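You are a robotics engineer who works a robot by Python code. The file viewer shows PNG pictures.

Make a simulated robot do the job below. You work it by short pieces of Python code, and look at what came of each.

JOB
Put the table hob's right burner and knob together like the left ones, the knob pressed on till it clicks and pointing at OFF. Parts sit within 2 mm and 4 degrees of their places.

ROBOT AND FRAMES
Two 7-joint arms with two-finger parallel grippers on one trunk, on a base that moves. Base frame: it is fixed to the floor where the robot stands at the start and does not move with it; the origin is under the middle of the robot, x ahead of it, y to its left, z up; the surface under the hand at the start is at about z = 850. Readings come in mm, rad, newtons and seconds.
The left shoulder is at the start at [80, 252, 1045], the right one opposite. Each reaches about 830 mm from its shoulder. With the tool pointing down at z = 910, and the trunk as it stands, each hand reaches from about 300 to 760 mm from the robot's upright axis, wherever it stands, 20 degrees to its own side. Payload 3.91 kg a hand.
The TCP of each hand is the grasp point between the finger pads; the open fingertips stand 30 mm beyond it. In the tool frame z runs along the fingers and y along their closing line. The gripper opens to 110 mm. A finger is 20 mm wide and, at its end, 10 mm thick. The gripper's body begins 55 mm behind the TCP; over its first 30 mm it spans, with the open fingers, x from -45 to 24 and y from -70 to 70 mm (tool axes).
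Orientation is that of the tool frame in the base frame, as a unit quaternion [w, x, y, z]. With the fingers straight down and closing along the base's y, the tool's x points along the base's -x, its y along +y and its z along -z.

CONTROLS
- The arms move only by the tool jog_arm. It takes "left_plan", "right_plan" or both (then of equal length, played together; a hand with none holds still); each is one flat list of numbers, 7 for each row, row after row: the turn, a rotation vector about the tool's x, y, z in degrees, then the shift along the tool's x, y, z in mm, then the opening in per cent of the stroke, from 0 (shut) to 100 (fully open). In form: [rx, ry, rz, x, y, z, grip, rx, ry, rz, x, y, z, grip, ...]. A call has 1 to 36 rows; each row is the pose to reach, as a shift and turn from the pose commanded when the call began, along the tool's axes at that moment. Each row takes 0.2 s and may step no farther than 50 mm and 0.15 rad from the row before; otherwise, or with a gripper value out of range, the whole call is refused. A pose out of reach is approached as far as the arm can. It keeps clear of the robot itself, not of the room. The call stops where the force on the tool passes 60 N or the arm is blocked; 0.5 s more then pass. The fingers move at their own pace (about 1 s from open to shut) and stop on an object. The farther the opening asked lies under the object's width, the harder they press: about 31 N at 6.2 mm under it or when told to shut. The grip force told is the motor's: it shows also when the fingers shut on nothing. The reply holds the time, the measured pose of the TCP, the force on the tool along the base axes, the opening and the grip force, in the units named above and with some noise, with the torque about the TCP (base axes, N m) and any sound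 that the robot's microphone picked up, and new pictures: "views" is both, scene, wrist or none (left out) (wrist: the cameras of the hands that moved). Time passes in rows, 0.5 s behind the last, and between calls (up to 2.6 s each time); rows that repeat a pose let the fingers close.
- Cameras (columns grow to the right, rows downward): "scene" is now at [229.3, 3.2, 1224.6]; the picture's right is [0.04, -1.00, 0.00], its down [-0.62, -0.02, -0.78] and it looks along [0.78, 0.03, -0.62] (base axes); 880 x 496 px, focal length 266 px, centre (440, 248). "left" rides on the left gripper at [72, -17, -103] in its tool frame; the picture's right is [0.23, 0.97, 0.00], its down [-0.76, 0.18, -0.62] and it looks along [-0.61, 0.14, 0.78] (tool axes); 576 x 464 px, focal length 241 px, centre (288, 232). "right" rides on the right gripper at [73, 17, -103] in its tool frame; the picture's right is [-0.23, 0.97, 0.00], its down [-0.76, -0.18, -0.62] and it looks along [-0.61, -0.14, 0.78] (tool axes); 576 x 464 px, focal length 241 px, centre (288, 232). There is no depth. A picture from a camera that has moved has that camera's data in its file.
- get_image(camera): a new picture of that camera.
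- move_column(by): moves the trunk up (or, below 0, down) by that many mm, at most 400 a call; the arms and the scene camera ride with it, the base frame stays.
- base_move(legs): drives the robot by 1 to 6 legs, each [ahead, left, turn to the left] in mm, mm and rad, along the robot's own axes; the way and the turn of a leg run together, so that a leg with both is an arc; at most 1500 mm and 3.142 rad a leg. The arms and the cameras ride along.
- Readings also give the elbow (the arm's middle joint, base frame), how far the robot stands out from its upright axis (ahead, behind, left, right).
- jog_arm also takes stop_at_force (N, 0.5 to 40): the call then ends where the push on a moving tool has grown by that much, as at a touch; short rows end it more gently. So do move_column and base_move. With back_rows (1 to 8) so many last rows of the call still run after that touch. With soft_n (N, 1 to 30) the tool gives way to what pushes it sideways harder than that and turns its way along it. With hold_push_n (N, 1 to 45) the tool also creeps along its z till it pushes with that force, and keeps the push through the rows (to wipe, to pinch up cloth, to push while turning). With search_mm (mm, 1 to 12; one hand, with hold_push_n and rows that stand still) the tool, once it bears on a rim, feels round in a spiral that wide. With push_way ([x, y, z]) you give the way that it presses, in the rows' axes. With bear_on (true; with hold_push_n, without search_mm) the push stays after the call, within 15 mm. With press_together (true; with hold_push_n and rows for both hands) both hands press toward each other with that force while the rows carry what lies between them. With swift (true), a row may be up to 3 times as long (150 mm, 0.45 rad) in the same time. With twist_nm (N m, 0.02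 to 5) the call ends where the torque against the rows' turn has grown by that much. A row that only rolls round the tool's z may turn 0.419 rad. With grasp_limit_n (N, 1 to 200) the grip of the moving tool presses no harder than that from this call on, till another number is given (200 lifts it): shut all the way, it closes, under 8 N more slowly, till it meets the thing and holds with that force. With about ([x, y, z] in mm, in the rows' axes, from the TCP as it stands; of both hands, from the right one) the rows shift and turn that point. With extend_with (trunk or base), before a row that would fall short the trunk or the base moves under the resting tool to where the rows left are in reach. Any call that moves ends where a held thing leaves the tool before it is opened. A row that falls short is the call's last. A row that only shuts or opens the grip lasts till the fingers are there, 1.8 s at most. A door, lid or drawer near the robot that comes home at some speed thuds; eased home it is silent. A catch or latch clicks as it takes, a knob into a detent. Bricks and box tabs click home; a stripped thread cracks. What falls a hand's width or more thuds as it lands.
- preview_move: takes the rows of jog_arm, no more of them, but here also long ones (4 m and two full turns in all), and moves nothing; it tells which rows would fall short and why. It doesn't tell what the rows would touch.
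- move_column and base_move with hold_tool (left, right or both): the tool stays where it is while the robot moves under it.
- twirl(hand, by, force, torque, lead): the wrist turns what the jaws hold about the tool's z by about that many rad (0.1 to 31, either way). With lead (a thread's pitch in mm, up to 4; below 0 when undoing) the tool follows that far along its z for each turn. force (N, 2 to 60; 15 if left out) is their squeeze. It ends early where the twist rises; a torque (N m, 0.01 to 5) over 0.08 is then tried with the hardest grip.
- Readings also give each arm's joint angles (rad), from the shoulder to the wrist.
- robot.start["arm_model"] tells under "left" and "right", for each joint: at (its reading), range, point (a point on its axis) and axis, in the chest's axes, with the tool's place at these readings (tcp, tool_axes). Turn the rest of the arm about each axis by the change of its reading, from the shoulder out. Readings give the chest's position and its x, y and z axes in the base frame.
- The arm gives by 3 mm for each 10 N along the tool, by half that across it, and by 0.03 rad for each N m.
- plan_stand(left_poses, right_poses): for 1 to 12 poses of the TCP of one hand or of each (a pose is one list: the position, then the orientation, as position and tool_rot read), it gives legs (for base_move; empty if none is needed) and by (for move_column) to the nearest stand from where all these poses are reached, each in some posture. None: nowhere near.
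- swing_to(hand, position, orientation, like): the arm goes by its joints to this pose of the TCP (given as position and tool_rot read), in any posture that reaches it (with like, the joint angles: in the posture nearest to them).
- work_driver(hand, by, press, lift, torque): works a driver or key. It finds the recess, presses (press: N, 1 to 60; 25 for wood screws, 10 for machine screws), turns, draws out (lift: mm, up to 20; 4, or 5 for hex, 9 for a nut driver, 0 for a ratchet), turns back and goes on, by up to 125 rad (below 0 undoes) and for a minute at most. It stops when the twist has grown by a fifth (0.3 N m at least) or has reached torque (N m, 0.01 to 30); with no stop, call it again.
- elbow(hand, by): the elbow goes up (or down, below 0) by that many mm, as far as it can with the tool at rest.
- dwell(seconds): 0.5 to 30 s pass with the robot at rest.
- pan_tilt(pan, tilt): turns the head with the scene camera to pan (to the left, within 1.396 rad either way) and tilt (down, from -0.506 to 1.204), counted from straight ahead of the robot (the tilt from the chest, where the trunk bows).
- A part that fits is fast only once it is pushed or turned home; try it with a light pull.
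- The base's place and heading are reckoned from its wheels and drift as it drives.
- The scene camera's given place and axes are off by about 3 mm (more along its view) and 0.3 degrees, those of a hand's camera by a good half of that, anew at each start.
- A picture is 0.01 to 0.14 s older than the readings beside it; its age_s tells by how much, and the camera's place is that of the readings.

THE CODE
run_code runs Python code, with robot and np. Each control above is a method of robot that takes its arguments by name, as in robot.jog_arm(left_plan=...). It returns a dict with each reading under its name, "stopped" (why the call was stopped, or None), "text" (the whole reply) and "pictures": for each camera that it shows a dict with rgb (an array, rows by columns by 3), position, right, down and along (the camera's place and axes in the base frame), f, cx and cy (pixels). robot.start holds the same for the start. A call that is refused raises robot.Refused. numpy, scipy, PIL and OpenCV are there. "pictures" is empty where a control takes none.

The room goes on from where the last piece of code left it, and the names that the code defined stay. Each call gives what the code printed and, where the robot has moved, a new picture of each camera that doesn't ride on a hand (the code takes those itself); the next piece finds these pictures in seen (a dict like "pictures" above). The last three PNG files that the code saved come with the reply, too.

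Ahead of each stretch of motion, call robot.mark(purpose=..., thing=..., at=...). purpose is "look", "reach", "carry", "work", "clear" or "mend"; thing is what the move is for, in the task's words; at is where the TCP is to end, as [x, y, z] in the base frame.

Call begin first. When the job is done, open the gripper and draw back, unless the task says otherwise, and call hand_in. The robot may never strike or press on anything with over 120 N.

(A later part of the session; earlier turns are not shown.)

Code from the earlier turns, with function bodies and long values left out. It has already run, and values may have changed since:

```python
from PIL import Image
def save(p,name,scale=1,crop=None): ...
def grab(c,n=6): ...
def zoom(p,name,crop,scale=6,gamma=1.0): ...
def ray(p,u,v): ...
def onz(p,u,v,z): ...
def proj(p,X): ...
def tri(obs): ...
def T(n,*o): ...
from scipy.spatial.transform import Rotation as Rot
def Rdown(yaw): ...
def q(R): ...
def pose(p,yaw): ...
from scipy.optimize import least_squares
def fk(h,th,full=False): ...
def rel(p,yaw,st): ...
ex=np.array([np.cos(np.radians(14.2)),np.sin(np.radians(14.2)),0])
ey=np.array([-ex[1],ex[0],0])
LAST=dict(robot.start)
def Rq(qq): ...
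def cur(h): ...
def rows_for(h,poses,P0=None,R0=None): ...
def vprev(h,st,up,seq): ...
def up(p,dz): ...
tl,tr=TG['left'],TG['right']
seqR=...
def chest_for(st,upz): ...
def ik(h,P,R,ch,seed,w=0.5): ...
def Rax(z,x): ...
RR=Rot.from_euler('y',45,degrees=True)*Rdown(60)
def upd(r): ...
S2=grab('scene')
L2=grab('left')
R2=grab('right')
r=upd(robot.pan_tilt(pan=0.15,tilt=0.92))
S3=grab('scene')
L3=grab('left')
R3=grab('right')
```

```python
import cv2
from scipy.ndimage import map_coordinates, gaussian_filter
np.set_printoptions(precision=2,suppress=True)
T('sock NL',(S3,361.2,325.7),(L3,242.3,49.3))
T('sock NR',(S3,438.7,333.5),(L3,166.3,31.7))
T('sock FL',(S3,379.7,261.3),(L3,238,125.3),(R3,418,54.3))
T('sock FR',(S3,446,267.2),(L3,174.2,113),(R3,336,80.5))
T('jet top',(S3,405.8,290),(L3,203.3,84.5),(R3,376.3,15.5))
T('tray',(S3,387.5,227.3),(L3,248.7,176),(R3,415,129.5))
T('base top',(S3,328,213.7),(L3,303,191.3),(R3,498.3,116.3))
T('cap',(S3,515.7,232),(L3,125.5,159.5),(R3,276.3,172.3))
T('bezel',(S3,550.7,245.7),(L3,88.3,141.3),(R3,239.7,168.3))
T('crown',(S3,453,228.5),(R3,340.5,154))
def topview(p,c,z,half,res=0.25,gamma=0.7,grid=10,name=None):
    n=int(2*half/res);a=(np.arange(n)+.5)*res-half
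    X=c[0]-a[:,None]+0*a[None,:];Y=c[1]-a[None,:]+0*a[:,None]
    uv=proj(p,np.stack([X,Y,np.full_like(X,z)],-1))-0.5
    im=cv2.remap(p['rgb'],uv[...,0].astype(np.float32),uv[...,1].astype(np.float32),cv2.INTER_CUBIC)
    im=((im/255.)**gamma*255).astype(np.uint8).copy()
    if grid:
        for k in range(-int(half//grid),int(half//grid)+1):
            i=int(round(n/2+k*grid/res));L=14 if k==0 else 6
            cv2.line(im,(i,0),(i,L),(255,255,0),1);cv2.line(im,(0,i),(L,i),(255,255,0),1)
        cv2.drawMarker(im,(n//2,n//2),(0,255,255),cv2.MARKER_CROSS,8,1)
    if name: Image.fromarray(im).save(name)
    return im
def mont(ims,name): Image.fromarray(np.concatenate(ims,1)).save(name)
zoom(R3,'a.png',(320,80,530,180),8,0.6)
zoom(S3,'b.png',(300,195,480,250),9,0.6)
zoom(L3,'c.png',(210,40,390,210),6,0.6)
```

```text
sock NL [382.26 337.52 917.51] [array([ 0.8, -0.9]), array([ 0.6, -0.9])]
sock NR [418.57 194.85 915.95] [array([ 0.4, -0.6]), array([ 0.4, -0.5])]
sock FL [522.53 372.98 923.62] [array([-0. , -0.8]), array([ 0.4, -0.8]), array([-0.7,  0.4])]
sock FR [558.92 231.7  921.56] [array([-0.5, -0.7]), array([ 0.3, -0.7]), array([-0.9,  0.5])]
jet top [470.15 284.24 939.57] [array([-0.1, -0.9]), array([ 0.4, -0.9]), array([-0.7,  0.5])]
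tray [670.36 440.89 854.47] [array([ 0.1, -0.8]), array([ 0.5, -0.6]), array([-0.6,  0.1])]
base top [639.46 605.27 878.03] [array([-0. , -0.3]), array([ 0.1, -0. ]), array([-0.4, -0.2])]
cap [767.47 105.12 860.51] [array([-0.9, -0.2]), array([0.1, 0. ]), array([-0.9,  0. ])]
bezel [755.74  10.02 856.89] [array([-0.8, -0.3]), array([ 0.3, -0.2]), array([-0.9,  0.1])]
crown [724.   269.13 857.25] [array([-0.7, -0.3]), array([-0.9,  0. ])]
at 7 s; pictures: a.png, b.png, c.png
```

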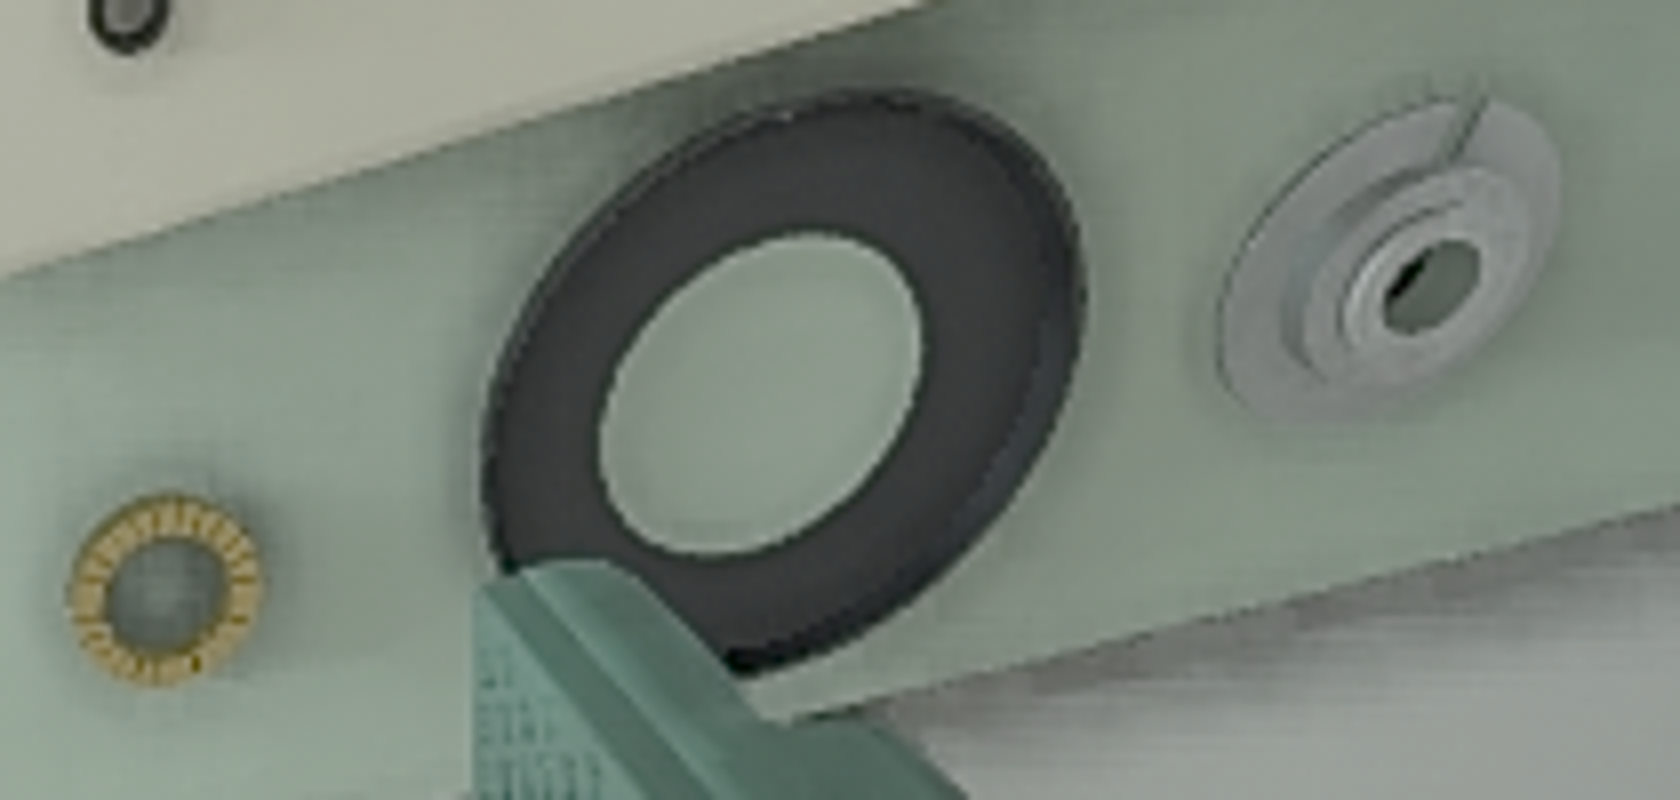

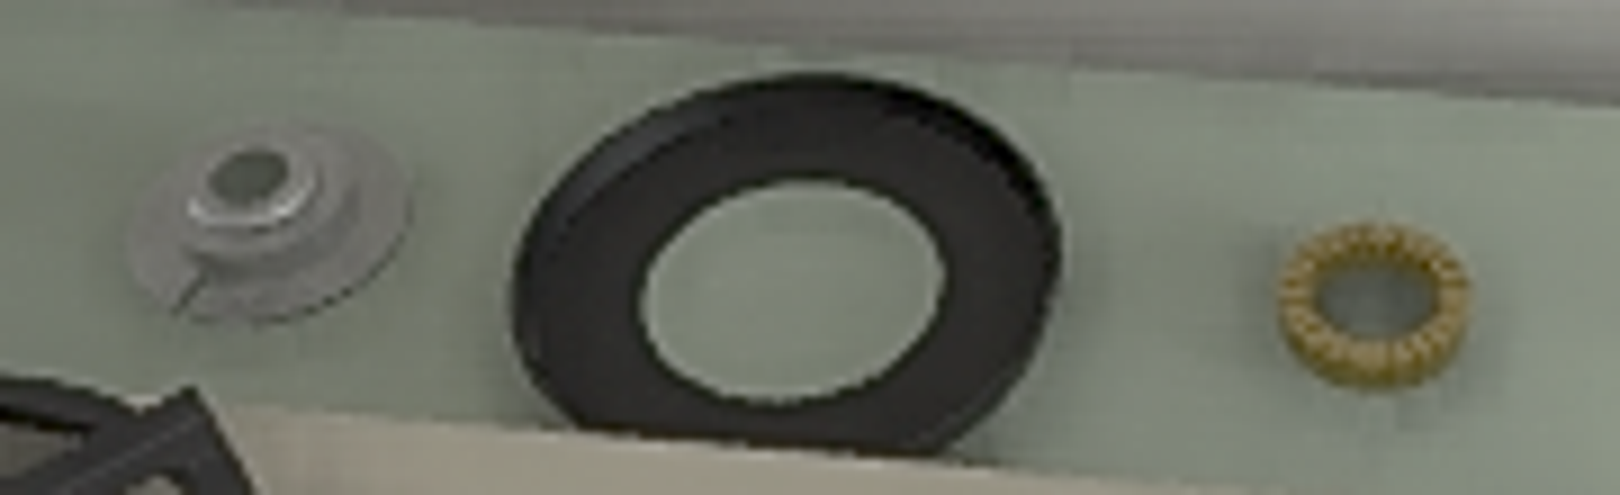

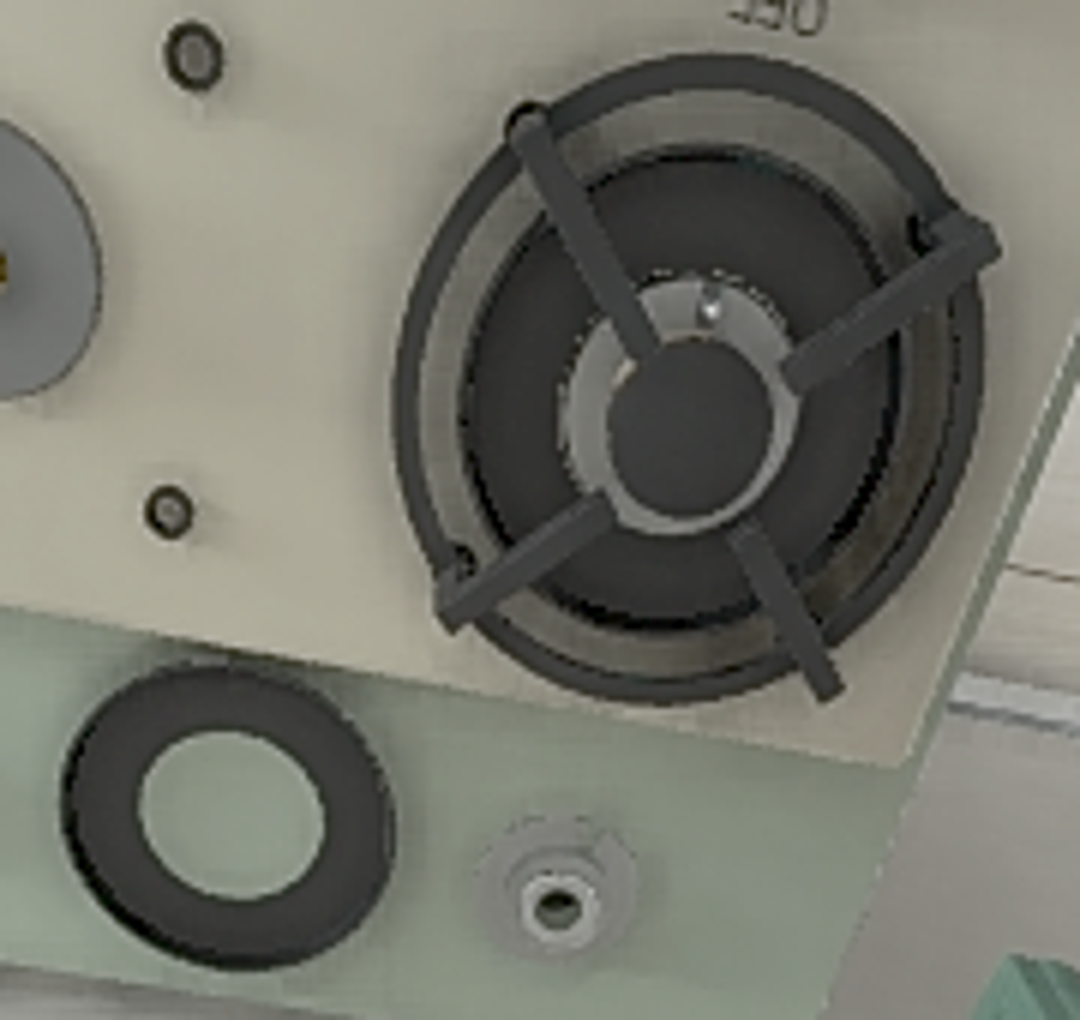

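```python
for uv in [(660,341),(860,358),(100,281)]:
    X=onz(S3,*uv,0);print('wall',X@ex,X@ey)
print('table back',onz(S3,610,216,850)@ex)
def chest(): return np.array(LAST['chest position']),np.array(LAST['chest axes']).T
j0=np.array(LAST['left_joint angles'])
for tgt in [(615,490,1030),(560,450,1080)]:
    th,e,el=ik('left',np.array(tgt,float),Rdown(14),chest(),np.array([1.7,0.6,-1.4,1.4,-1.5,1.5,-2.4]));print(th,e,el)
    cp,ca=chest()
    for s in np.linspace(0,1,9):
        P,Q,pts=fk('left',j0+(th-j0)*s,True);print((ca@P+cp).round(),(ca@Q)[:,2],(ca@pts[3]+cp).round())
```

```text
wall 853.8495360172976 -1035.5122351397756
wall 869.2229473874329 -2008.0473446296498
wall 880.3726341287628 2205.8782991746907
table back 868.72055797543
[ 1.73  0.76 -1.49  1.44 -1.63  1.59 -2.42] 0.0002452347674495964 [ 328.16  604.03 1215.05]
[ 397.  444. 1421.] [ 0.  0. -1.] [ 138.  561. 1490.]
[ 375.  559. 1406.] [ 0.14 -0.08 -0.99] [  80.  605. 1445.]
[ 354.  650. 1351.] [ 0.22 -0.18 -0.96] [  47.  640. 1382.]
[ 356.  702. 1268.] [ 0.25 -0.28 -0.93] [  43.  666. 1312.]
[ 388.  709. 1178.] [ 0.23 -0.37 -0.9 ] [  70.  680. 1247.]
[ 444.  676. 1102.] [ 0.16 -0.42 -0.9 ] [ 123.  681. 1200.]
[ 507.  616. 1053.] [ 0.06 -0.38 -0.92] [ 192.  669. 1177.]
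[ 566.  548. 1030.] [-0.01 -0.24 -0.97] [ 264.  643. 1183.]
[ 615.  490. 1030.] [-0.  0. -1.] [ 328.  604. 1215.]
[ 1.8   0.84 -1.44  1.74 -1.56  1.69 -2.2 ] 0.0008277234914837702 [ 306.1   621.68 1233.07]
[ 397.  444. 1421.] [ 0.  0. -1.] [ 138.  561. 1490.]
[ 369.  548. 1404.] [ 0.11 -0.06 -0.99] [  79.  602. 1448.]
[ 346.  627. 1352.] [ 0.17 -0.15 -0.97] [  43.  636. 1389.]
[ 345.  669. 1279.] [ 0.19 -0.25 -0.95] [  37.  662. 1322.]
[ 373.  670. 1202.] [ 0.17 -0.34 -0.92] [  61.  678. 1260.]
[ 422.  636. 1140.] [ 0.11 -0.38 -0.92] [ 110.  683. 1214.]
[ 476.  577. 1101.] [ 0.03 -0.35 -0.94] [ 175.  675. 1193.]
[ 524.  510. 1083.] [-0.02 -0.22 -0.98] [ 244.  655. 1200.]
[ 560.  450. 1080.] [-0.  0. -1.] [ 306.  622. 1233.]
at 7 s; pictures: none, as the robot has not moved
```

```python
def brief(r,h):
    keys=['clock',h+'_position',h+'_tool_rot',h+'_wrist_force',h+'_moment',h+'_grip_width',h+'_grasp_force',h+'_joint angles','chest position']
    skip=('left_','right_','trunk travel','robot x','stands out','chest','head pan','clock')
    for l in r['text'].split('\n'):
        if any(l.startswith(k+':') for k in keys) or not l.startswith(skip) or ('mean' in l and l.startswith(h)): print(l)
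    print('stopped:',r['stopped'])
VIEWS={}
def look(h,name):
    p=grab(h);p['tcp']=cur(h) if h!='scene' else None;p['cam']=h;VIEWS[name]=p;return p
tgt=(600,485,1050)
th,e,el=ik('left',np.array(tgt,float),Rdown(14),chest(),np.array([1.7,0.6,-1.5,1.4,-1.5,1.5,-2.4]))
robot.mark(purpose="reach",thing="drip tray",at=[651,517,885])
r=upd(robot.swing_to(hand='left',position=list(tgt),orientation=[float(x) for x in q(Rdown(14))],like=[float(x) for x in th]));brief(r,'left')
L4=look('left','L4');zoom(L4,'a.png',(0,0,576,464),2.5,0.7)
```

```text
clock: 12.6
left_position: [600.5, 486.2, 1049.4]
left_tool_rot: [0.001, -0.12, 0.993, 0.002]
left_wrist_force: [0.6, 0.1, -0.1]
left_moment: [0.02, -0.03, -0.02]
left_grip_width: 110.0
left_grasp_force: 0.0
left_joint angles: [1.773, 0.796, -1.492, 1.527, -1.604, 1.618, -2.374]
chest position: [145.0, 98.2, 1237.0]
stopped: None
at 13 s; pictures: scene, a.png
```

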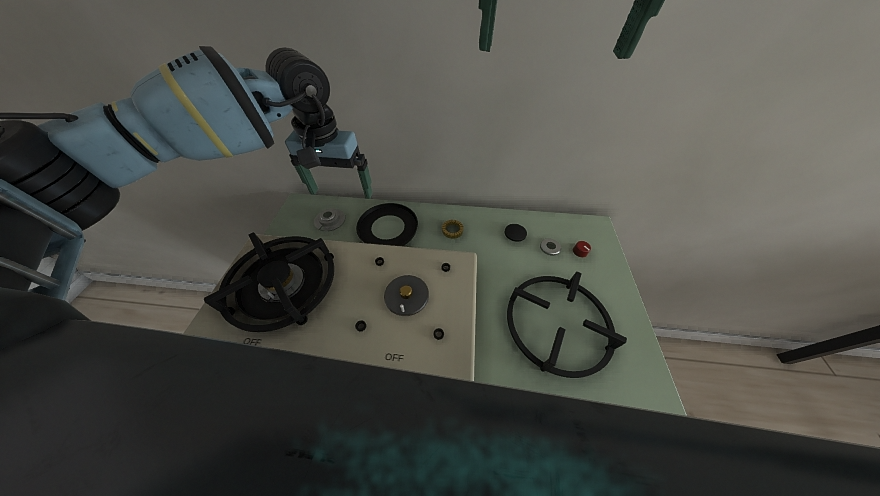

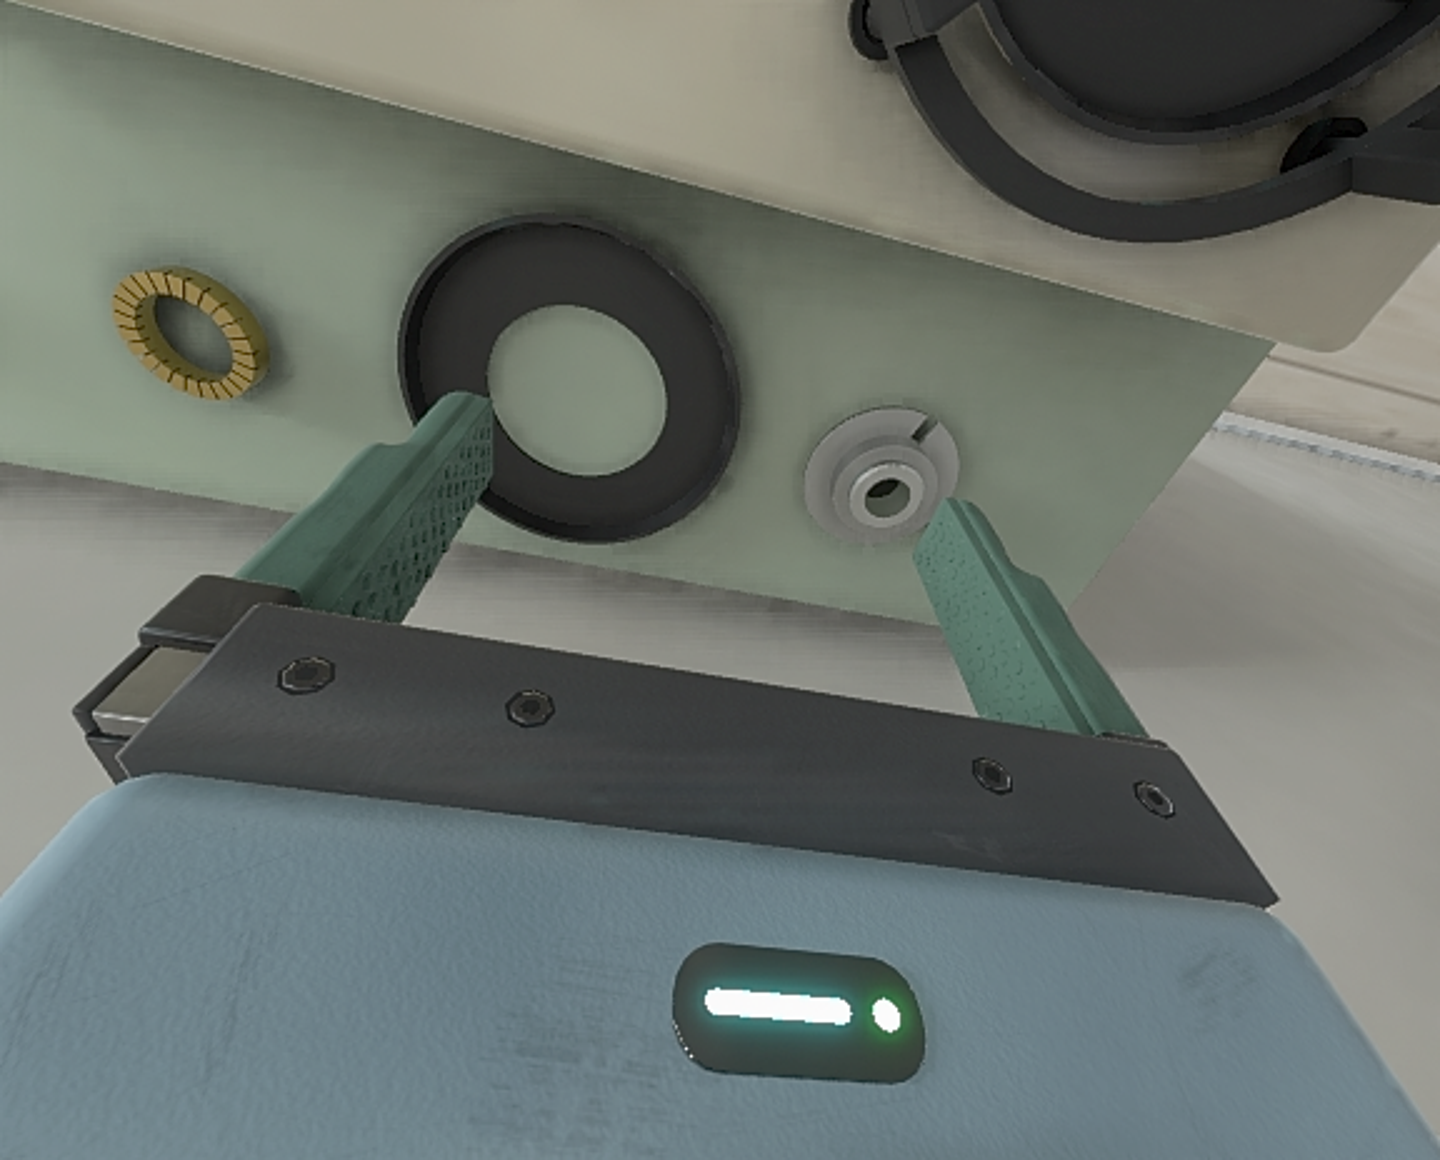

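```python
for n,p,c in [('S3',S3,'scene'),('L3',L3,'left'),('R3',R3,'right')]: p['cam']=c;VIEWS[n]=p
def circ(c,r,ang,Rm=None):
    a=np.radians(ang);v=np.c_[r*np.cos(a),r*np.sin(a),0*a]
    if Rm is not None: v=Rm.apply(v)
    return np.array(c,float)+v
def edges(p,c,r,ang=None,w=3,sign=0,chan=None,minc=3,Rm=None):
    if ang is None: ang=np.arange(0,360,4.)
    ang=np.array(ang,float)
    uv=proj(p,circ(c,r,ang,Rm));t=proj(p,circ(c,r,ang+1,Rm))-uv;n=np.c_[t[:,1],-t[:,0]];n/=np.linalg.norm(n,axis=1)[:,None]
    o=proj(p,circ(c,r+1,ang,Rm))-uv;n*=np.sign((n*o).sum(1))[:,None]
    return edge_search(p,uv,n,w,sign,chan,minc)
def edge_search(p,uv,n,w=3,sign=0,chan=None,minc=3):
    im=p['rgb'].astype(float)
    if chan is not None: im=(im@np.array(chan,float))[...,None]
    im=gaussian_filter(im,(0.6,0.6,0))
    s=np.arange(-w-.5,w+.51,0.1);out=[]
    P=uv[:,None,:]+s[None,:,None]*n[:,None,:]
    V=np.stack([map_coordinates(im[...,k],[P[...,1]-.5,P[...,0]-.5],order=3,mode='nearest') for k in range(im.shape[2])],-1)
    G=V[:,10:]-V[:,:-10];ss=s[5:-5]
    for i in range(len(uv)):
        if not(3<uv[i,0]<im.shape[1]-3 and 3<uv[i,1]<im.shape[0]-3): continue
        g=np.sqrt((G[i]**2).mean(1)) if sign==0 else sign*G[i].mean(1)
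        k=g.argmax()
        if 0<k<len(g)-1 and g[k]>minc: out.append(uv[i]+ss[k]*n[i])
    return np.array(out).reshape(-1,2)
def backz(p,uv,z):
    d=np.array(p['along'])+np.outer((uv[:,0]-p['cx'])/p['f'],p['right'])+np.outer((uv[:,1]-p['cy'])/p['f'],p['down'])
    o=np.array(p['position']);return o+d*((z-o[2])/d[:,2])[:,None]
def cres(p,uv,c,r):
    X=backz(p,uv,c[2]);dep=(X-p['position'])@p['along']
    return (np.hypot(X[:,0]-c[0],X[:,1]-c[1])-r)*p['f']/dep
def fitc(obs,c,r,fixz=False,fixr=False):
    x0=np.r_[c,r].astype(float);free=[0,1]+([] if fixz else [2])+([] if fixr else [3])
    def f(v):
        x=x0.copy();x[free]=v
        return np.concatenate([cres(p,uv,x[:3],x[3]) for p,uv in obs])
    s=least_squares(f,x0[free],loss='soft_l1',f_scale=0.3)
    s=least_squares(f,s.x,loss='cauchy',f_scale=0.2)
    x=x0.copy();x[free]=s.x
    return x,np.median(np.abs(s.fun)),len(s.fun)
def autofit(ps,c,r,ang=None,w=3,fixz=False,fixr=False,**k):
    x=np.r_[c,r].astype(float)
    for ww in (w,min(w,1.5)):
        obs=[(p,edges(p,x[:3],x[3],ang,ww,**k)) for p in ps]
        x,e,n=fitc(obs,x[:3],x[3],fixz,fixr)
    return x,round(e,2),n,obs
def overlay(p,circles,name=None,center=None,half=60,scale=8,gamma=0.6,pts=[],lines=[]):
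    if center is None: center=proj(p,circles[0][:3])
    u0,v0=int(center[0]-half),int(center[1]-half)
    im=Image.fromarray(((p['rgb']/255.)**gamma*255).astype(np.uint8)).crop((u0,v0,u0+2*half,v0+2*half)).resize((2*half*scale,)*2,Image.BICUBIC)
    im=np.array(im)
    for c in circles:
        for u,v in (proj(p,circ(c[:3],c[3],np.arange(0,360,6.)))-[u0,v0])*scale: cv2.circle(im,(int(u),int(v)),1,(255,0,0),-1)
    for uv in pts:
        for u,v in (np.array(uv).reshape(-1,2)-[u0,v0])*scale: cv2.circle(im,(int(u),int(v)),1,(0,255,255),-1)
    for a,b in lines:
        for u,v in (proj(p,np.linspace(a,b,12))-[u0,v0])*scale: cv2.circle(im,(int(u),int(v)),1,(255,255,0),-1)
    if name: Image.fromarray(im).save(name)
    return im
OB={}
for nm,c,r,sg in [('trayhole',(670,441,852),43,-1),('trayrim',(670,441,862),80,1)]:
    OB[nm]=[]
    for n in ['S3','L3','R3','L4']:
        x,e,k,obs=autofit([VIEWS[n]],c,r,w=4,fixz=True,sign=sg);print(nm,n,x,e,k);OB[nm]+=obs
    print(' all',fitc(OB[nm],c,r));print(' L',fitc([OB[nm][1],OB[nm][3]],c,r))
overlay(L4,[x],'a.png',half=80,scale=7,gamma=0.5)
zoom(L4,'b.png',(310,150,400,230),12,0.9)
zoom(L4,'c.png',(330,0,576,110),6,0.5)
```

```text
trayhole S3 [671.2  440.07 852.    45.36] 0.13 90
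trayhole L3 [675.17 440.61 852.    45.45] 0.1 90
trayhole R3 [673.06 443.64 852.    45.54] 0.11 90
trayhole L4 [674.44 440.65 852.    45.04] 0.12 90
 all (array([672.47, 440.78, 856.04,  44.62]), np.float64(0.2981495071309591), 360)
 L (array([675.34, 440.62, 850.42,  45.34]), np.float64(0.1612526152890436), 180)
trayrim S3 [672.44 441.01 862.    83.83] 0.12 72
trayrim L3 [675.65 440.83 862.    83.36] 0.09 88
trayrim R3 [673.32 444.14 862.    84.4 ] 0.15 74
trayrim L4 [675.15 440.63 862.    83.92] 0.13 62
 all (array([674.3 , 440.74, 863.65,  83.41]), np.float64(0.2972185313701169), 296)
 L (array([673.46, 440.68, 865.68,  82.93]), np.float64(0.10320954233111984), 150)
at 13 s; pictures: a.png, b.png, c.png
```

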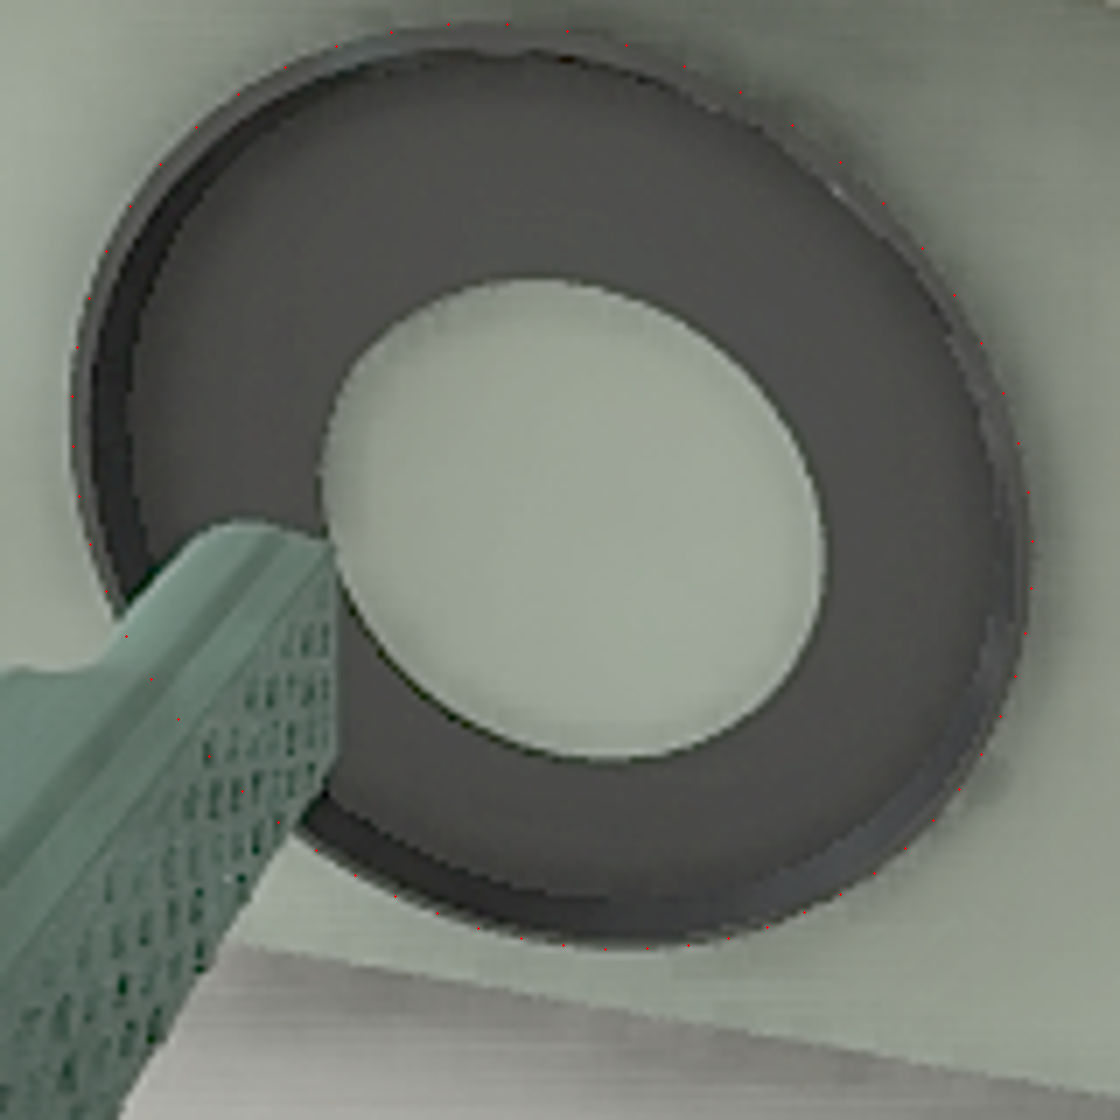

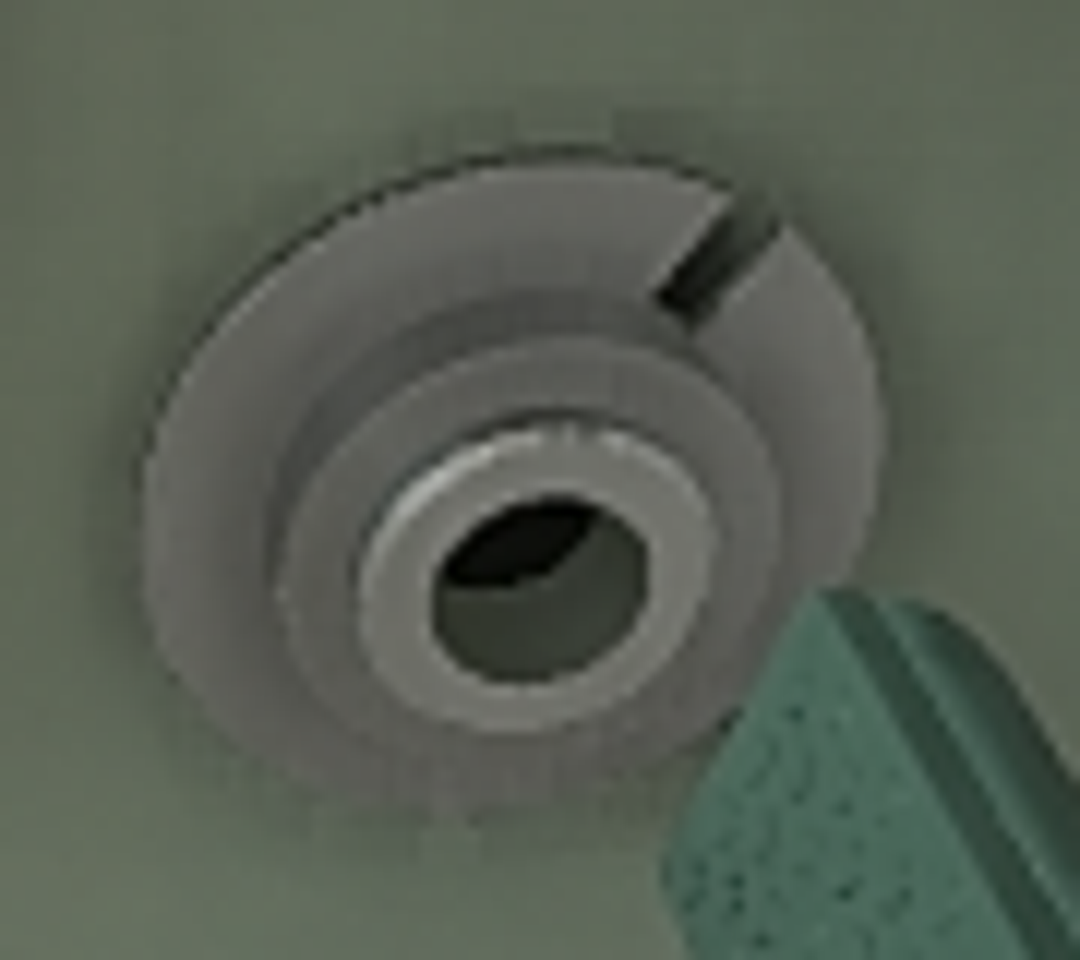

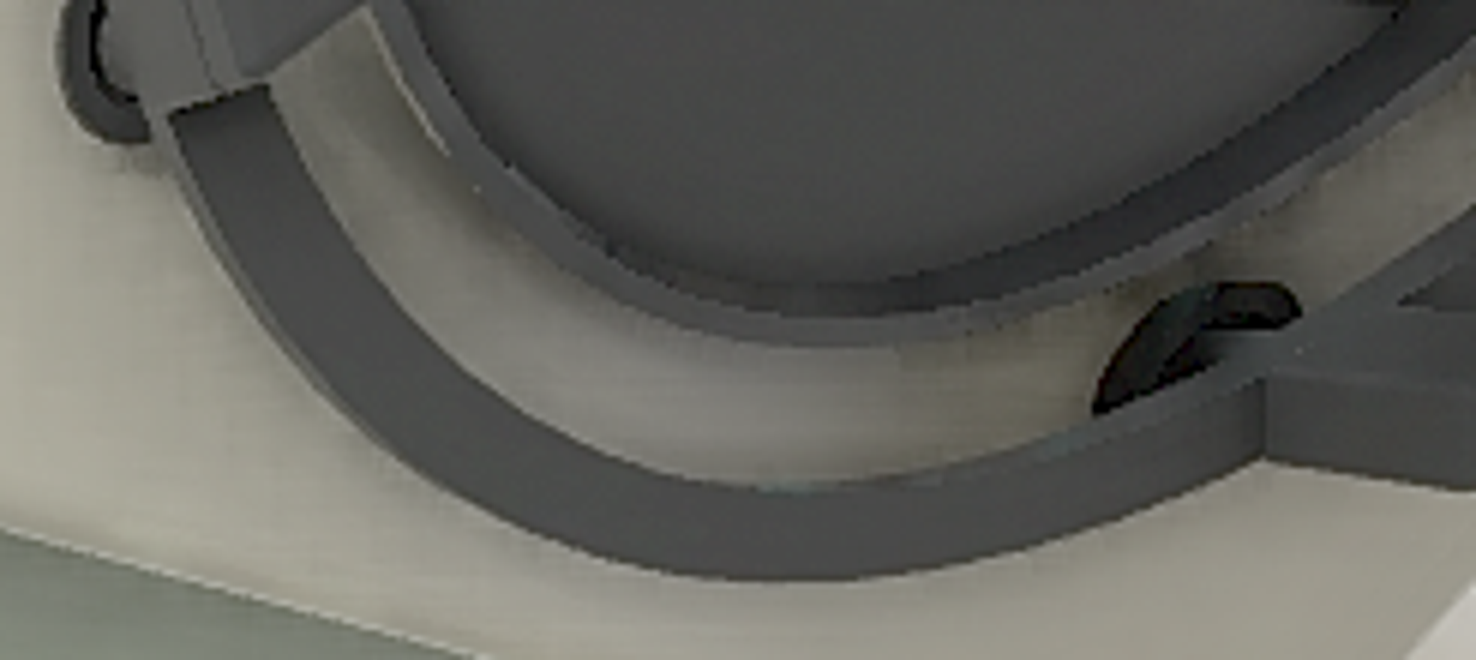

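```python
from scipy.spatial.transform import Slerp
from scipy.interpolate import PchipInterpolator
CMD={}
GRIP={'left':100.,'right':100.}
def cmd(h): return CMD[h] if h in CMD else cur(h)
def path(h,wps,grip=None,vmax=40,wmax=0.12,gfrom=0.0,nmin=2):
    """wps: list of (pos,Rot); smooth eased path"""
    P0,R0=cmd(h)
    Ps=np.array([P0]+[np.array(w[0],float) for w in wps]);Rs=[R0]+[w[1] for w in wps]
    seg=[max(np.linalg.norm(Ps[i+1]-Ps[i])/vmax,(Rs[i].inv()*Rs[i+1]).magnitude()/wmax,1e-3) for i in range(len(wps))]
    s=np.r_[0,np.cumsum(seg)];f=PchipInterpolator(s,Ps);sl=Slerp(s,Rot.concatenate(Rs))
    n=max(nmin,int(np.ceil(s[-1]+1.5)))
    while True:
        k=np.arange(n)+.5;v=np.minimum(1,np.minimum(k,n-k)/2.0);t=np.cumsum(v)/v.sum()*s[-1];t=np.minimum(t,s[-1])
        PP=f(np.r_[0,t]);RR_=sl(np.r_[0,t])
        if np.linalg.norm(np.diff(PP,axis=0),axis=1).max()<=min(48,vmax*1.2) and (RR_[:-1].inv()*RR_[1:]).magnitude().max()<0.145: break
        n+=1
    g0=GRIP[h];g=g0 if grip is None else grip
    return [(PP[i+1],RR_[i+1],g if (i+1)/n>gfrom else g0) for i in range(n)]
def run(h,poses,quiet=False,**k):
    P0,R0=cmd(h)
    r=upd(robot.jog_arm(**{h+'_plan':rows_for(h,poses,P0,R0)},**k))
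    GRIP[h]=poses[-1][2]
    if r['stopped'] or any(x in k for x in('hold_push_n','soft_n')): CMD.pop(h,None)
    else: CMD[h]=(np.array(poses[-1][0],float),poses[-1][1])
    if not quiet:
        brief(r,h);P,R=cur(h);print('err',P-poses[-1][0],np.degrees((R*poses[-1][1].inv()).as_rotvec()),'rows',len(poses))
    return r
def prev(h,poses):
    P0,R0=cmd(h);return robot.preview_move(**{h+'_plan':rows_for(h,poses,P0,R0)})['text']
def go(h,wps,grip=None,vmax=40,wmax=0.12,gfrom=0.0,nmin=2,**k):
    ps=path(h,wps,grip,vmax,wmax,gfrom,nmin);t=prev(h,ps)
    if 'every row' not in t: raise RuntimeError(t)
    return run(h,ps,**k)
def mark(purpose,thing,at): robot.mark(purpose=purpose,thing=thing,at=[round(float(a),1) for a in at])
def V(*a): return np.array(a,float)
Z=V(0,0,1)
CMD['left']=(V(600,485,1050),Rdown(14))
G=V(674.5,440.7,884)+82.2*ey
mark('reach','drip tray',G)
go('left',[(G+V(-8,-5,90),Rdown(14.2)),(G+Z*36,Rdown(14.2))],grip=22)
L5=look('left','L5');zoom(L5,'a.png',(0,0,576,464),2.5,0.6)
```

```text
clock: 14.3
left_position: [654.8, 522.7, 920.3]
left_tool_rot: [0.0, -0.123, 0.992, -0.001]
left_wrist_force: [-0.3, -0.2, -0.3]
left_moment: [0.0, -0.04, 0.0]
left_grip_width: 23.8
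left_grasp_force: 0.1
left_joint angles: [1.581, 0.62, -1.536, 1.073, -1.689, 1.393, -2.632]
left joints allow a turn about the tool's z of: [0.349, -5.585]
chest position: [145.0, 98.2, 1237.0]
stopped: None
err [0.46 2.31 0.3 ] [-0.11 -0.01 -0.06] rows 6
at 14 s; pictures: scene, a.png
```

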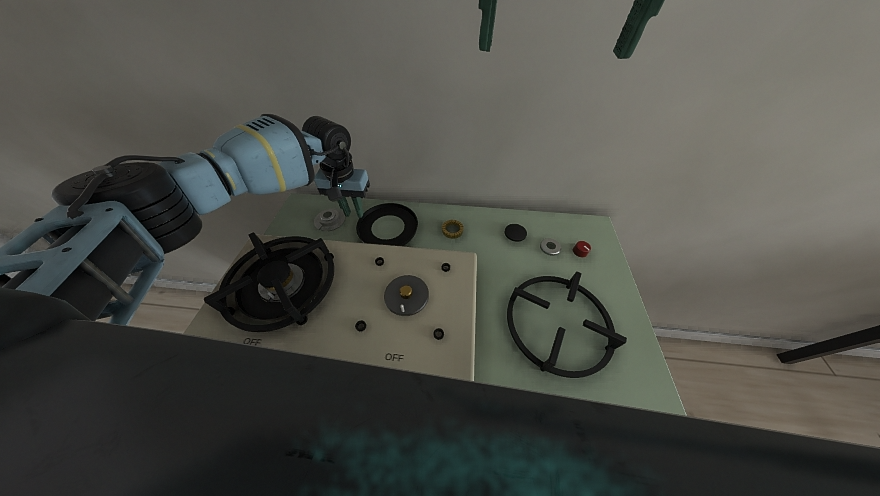

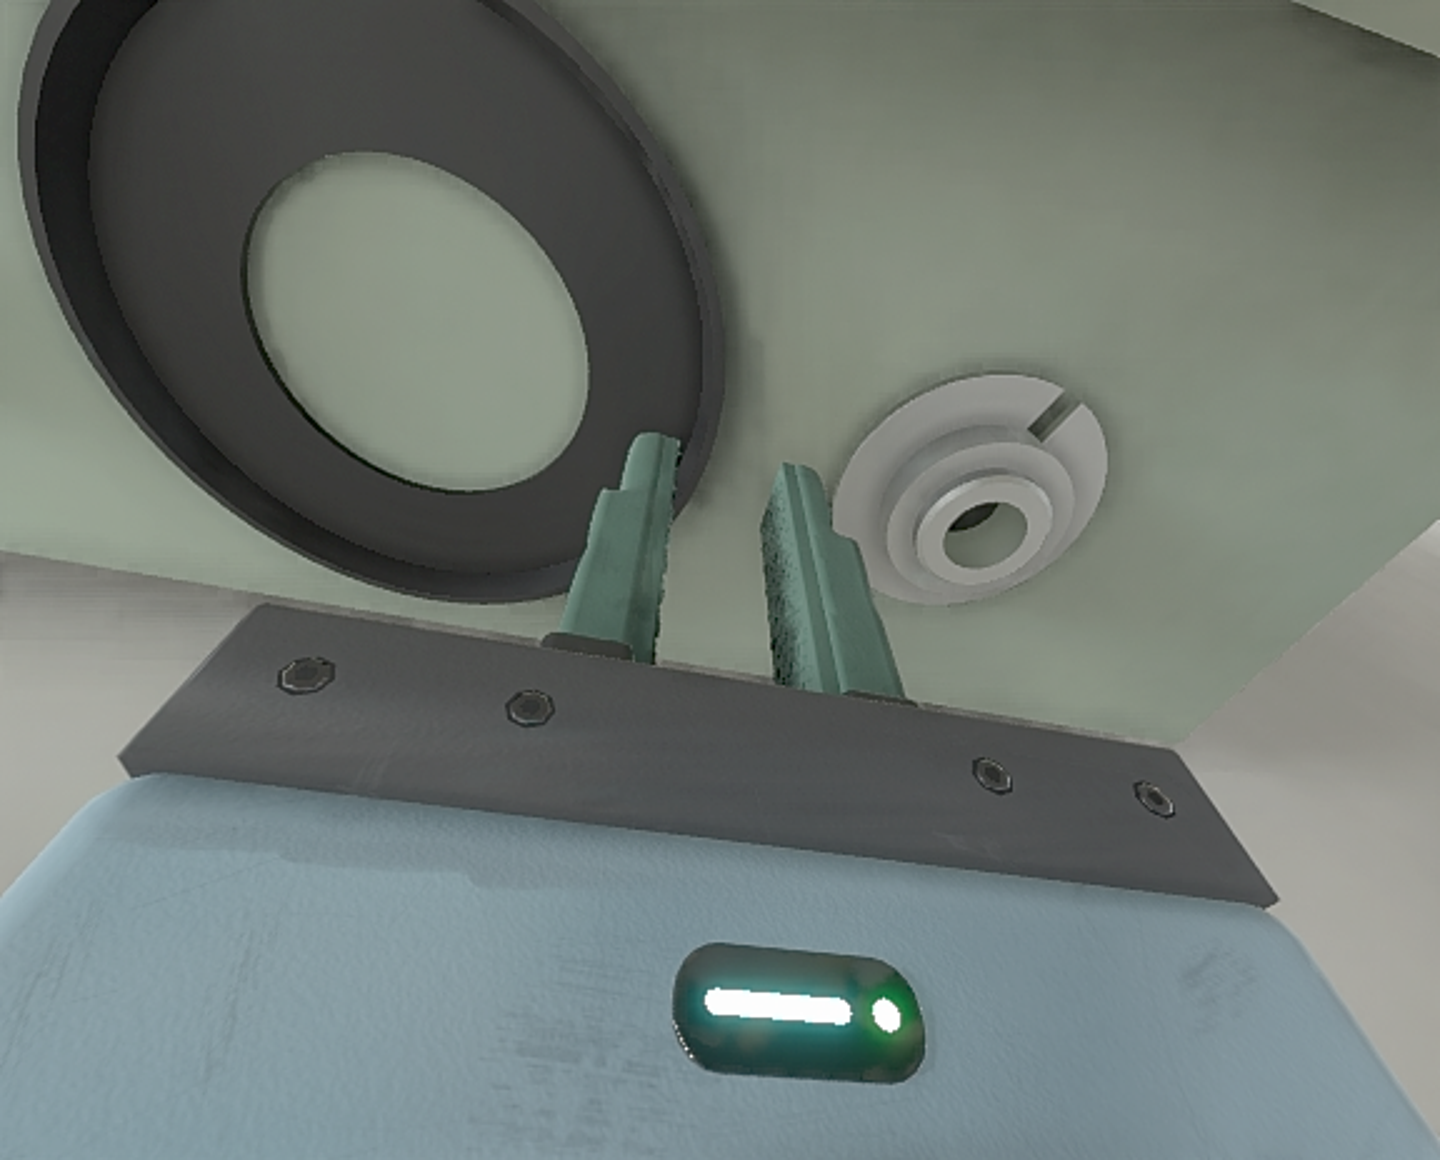

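```python
for nm,c,r,sg in [('trayhole',(674.5,440.7,852),45,-1),('trayrim',(674.5,440.7,864),83.5,1)]:
    x,e,k,obs=autofit([L5],c,r,w=4,fixz=True,sign=sg);print(nm,x,e,k);OB[nm]=OB[nm][:4]+obs
    print(' L45',fitc(OB[nm][3:],c,r));print(' L345',fitc([OB[nm][1]]+OB[nm][3:],c,r))
def tool2base(h,pt,PR=None):
    P,R=PR or cur(h);return P+R.apply(pt)
def fingerlines(PR,w):
    ls=[]
    for s in(-1,1):
        y=s*w/2
        ls+=[((10,y,30),(10,y,-30)),((-10,y,30),(-10,y,-30)),((10,y,30),(-10,y,30)),((10,y,30),(10,y+s*10,30))]
    return [(tool2base(0,a,PR),tool2base(0,b,PR)) for a,b in ls]
overlay(L5,[],'a.png',center=(290,215),half=70,scale=8,lines=fingerlines(L5['tcp'],23.8))
print(T('base top',(L4,310+540/12,150+590/12),(L5,985/2.5,535/2.5)))
print(T('slot corner',(L4,310+728/12,150+195/12),(L5,1065/2.5,389/2.5)))
zoom(L5,'b.png',(325,140,455,250),9,0.9)
```

```text
trayhole [674.77 439.8  852.    44.71] 0.18 89
 L45 (array([674.02, 440.34, 853.06,  44.66]), np.float64(0.1694651919232161), 179)
 L345 (array([674.24, 440.25, 852.66,  44.78]), np.float64(0.18984251563569546), 269)
trayrim [674.7  439.82 864.    83.2 ] 0.13 60
 L45 (array([673.6 , 440.56, 865.25,  82.97]), np.float64(0.18235308725378274), 122)
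 L345 (array([673.64, 440.58, 865.24,  82.97]), np.float64(0.13793808662399215), 210)
base top [645.61 611.08 865.19] [array([ 0. , -0.1]), array([-0. ,  0.1])]
[645.61 611.08 865.19]
slot corner [601.03 606.89 851.06] [array([-0. , -0.2]), array([0.1, 0.3])]
[601.03 606.89 851.06]
at 14 s; pictures: a.png, b.png
```

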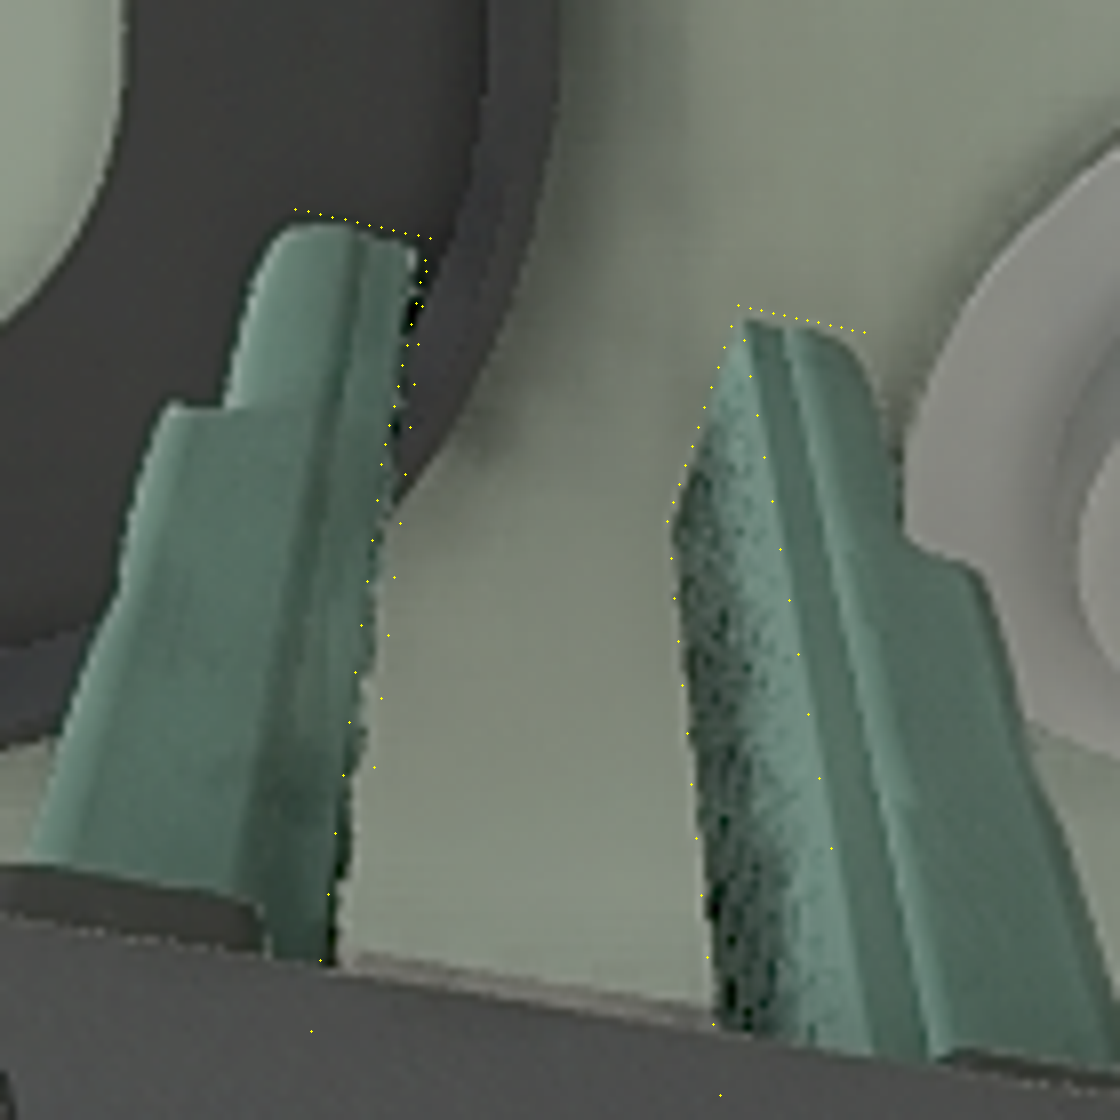

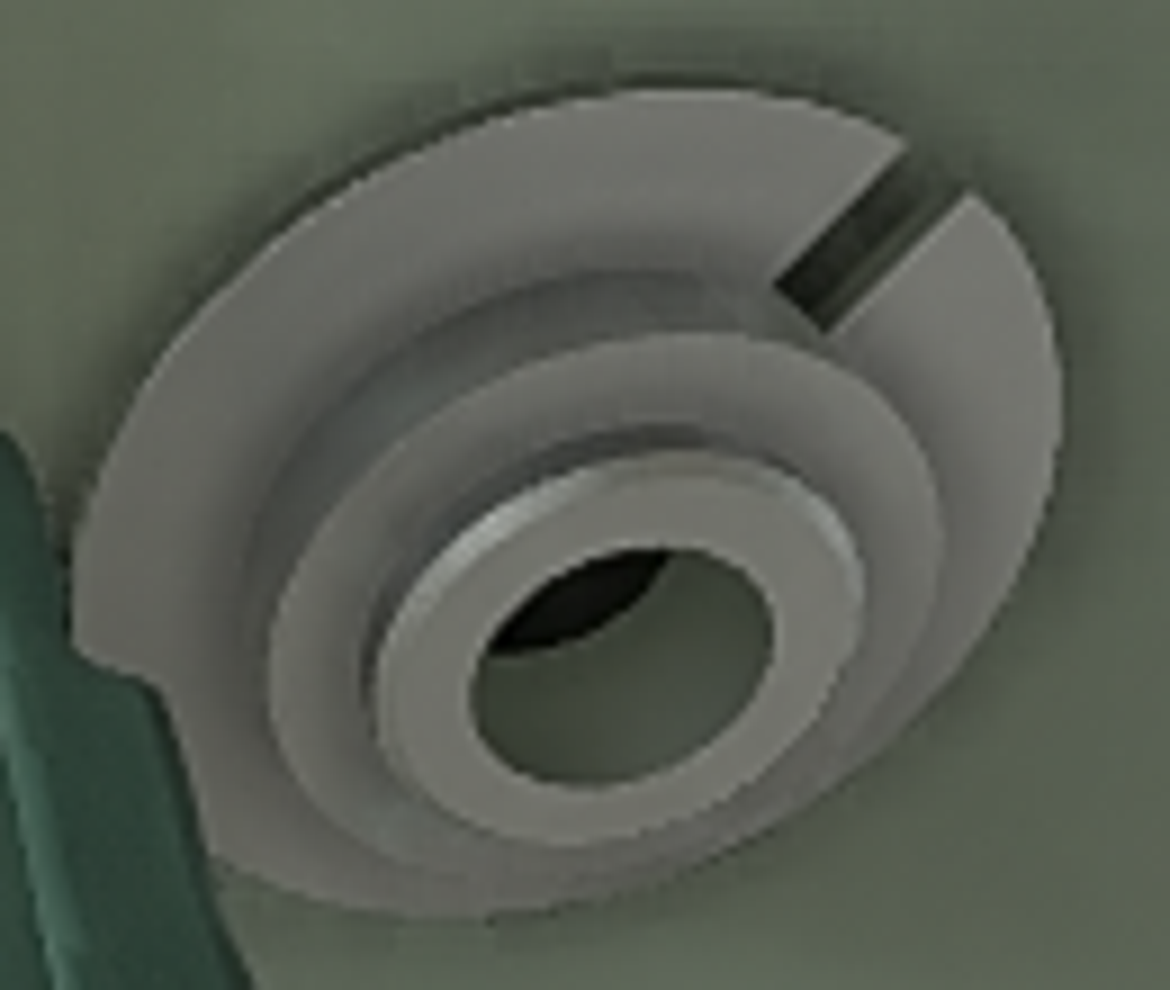

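```python
G=V(674.3,440.0,884)+81.6*ey
CMD.pop('left',None)
ps=path('left',[(G,Rdown(14.2))],vmax=12)
r=run('left',ps,stop_at_force=4)
if not r['stopped']:
    r=run('left',[(G,Rdown(14.2),0)])
L6=look('left','L6');zoom(L6,'a.png',(0,0,576,464),2,0.6)
```

```text
clock: 16.3
left_position: [653.3, 516.9, 885.3]
left_tool_rot: [-0.001, -0.123, 0.992, -0.001]
left_wrist_force: [0.2, 0.5, 0.4]
left_moment: [0.01, 0.01, 0.01]
left_grip_width: 23.8
left_grasp_force: 0.1
left_joint angles: [1.525, 0.59, -1.546, 1.031, -1.707, 1.333, -2.639]
left joints allow a turn about the tool's z of: [0.349, -5.585]
chest position: [145.1, 98.2, 1237.0]
stopped: None
err [-0.98 -2.21  1.3 ] [-0.13  0.1  -0.06] rows 5
clock: 16.8
left_position: [653.6, 516.9, 885.7]
left_tool_rot: [-0.001, -0.126, 0.992, -0.004]
left_wrist_force: [0.5, -0.2, 0.3]
left_mean force: [0.24, 0.2, 0.41]
left_moment: [-0.27, -0.05, 0.13]
left_grip_width: 5.4
left_grasp_force: 31.2
left_joint angles: [1.525, 0.59, -1.545, 1.03, -1.703, 1.332, -2.641]
left joints allow a turn about the tool's z of: [0.349, -5.585]
chest position: [145.1, 98.3, 1237.0]
stopped: None
err [-0.68 -2.21  1.7 ] [-0.47  0.06  0.28] rows 1
at 17 s; pictures: scene, a.png
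```

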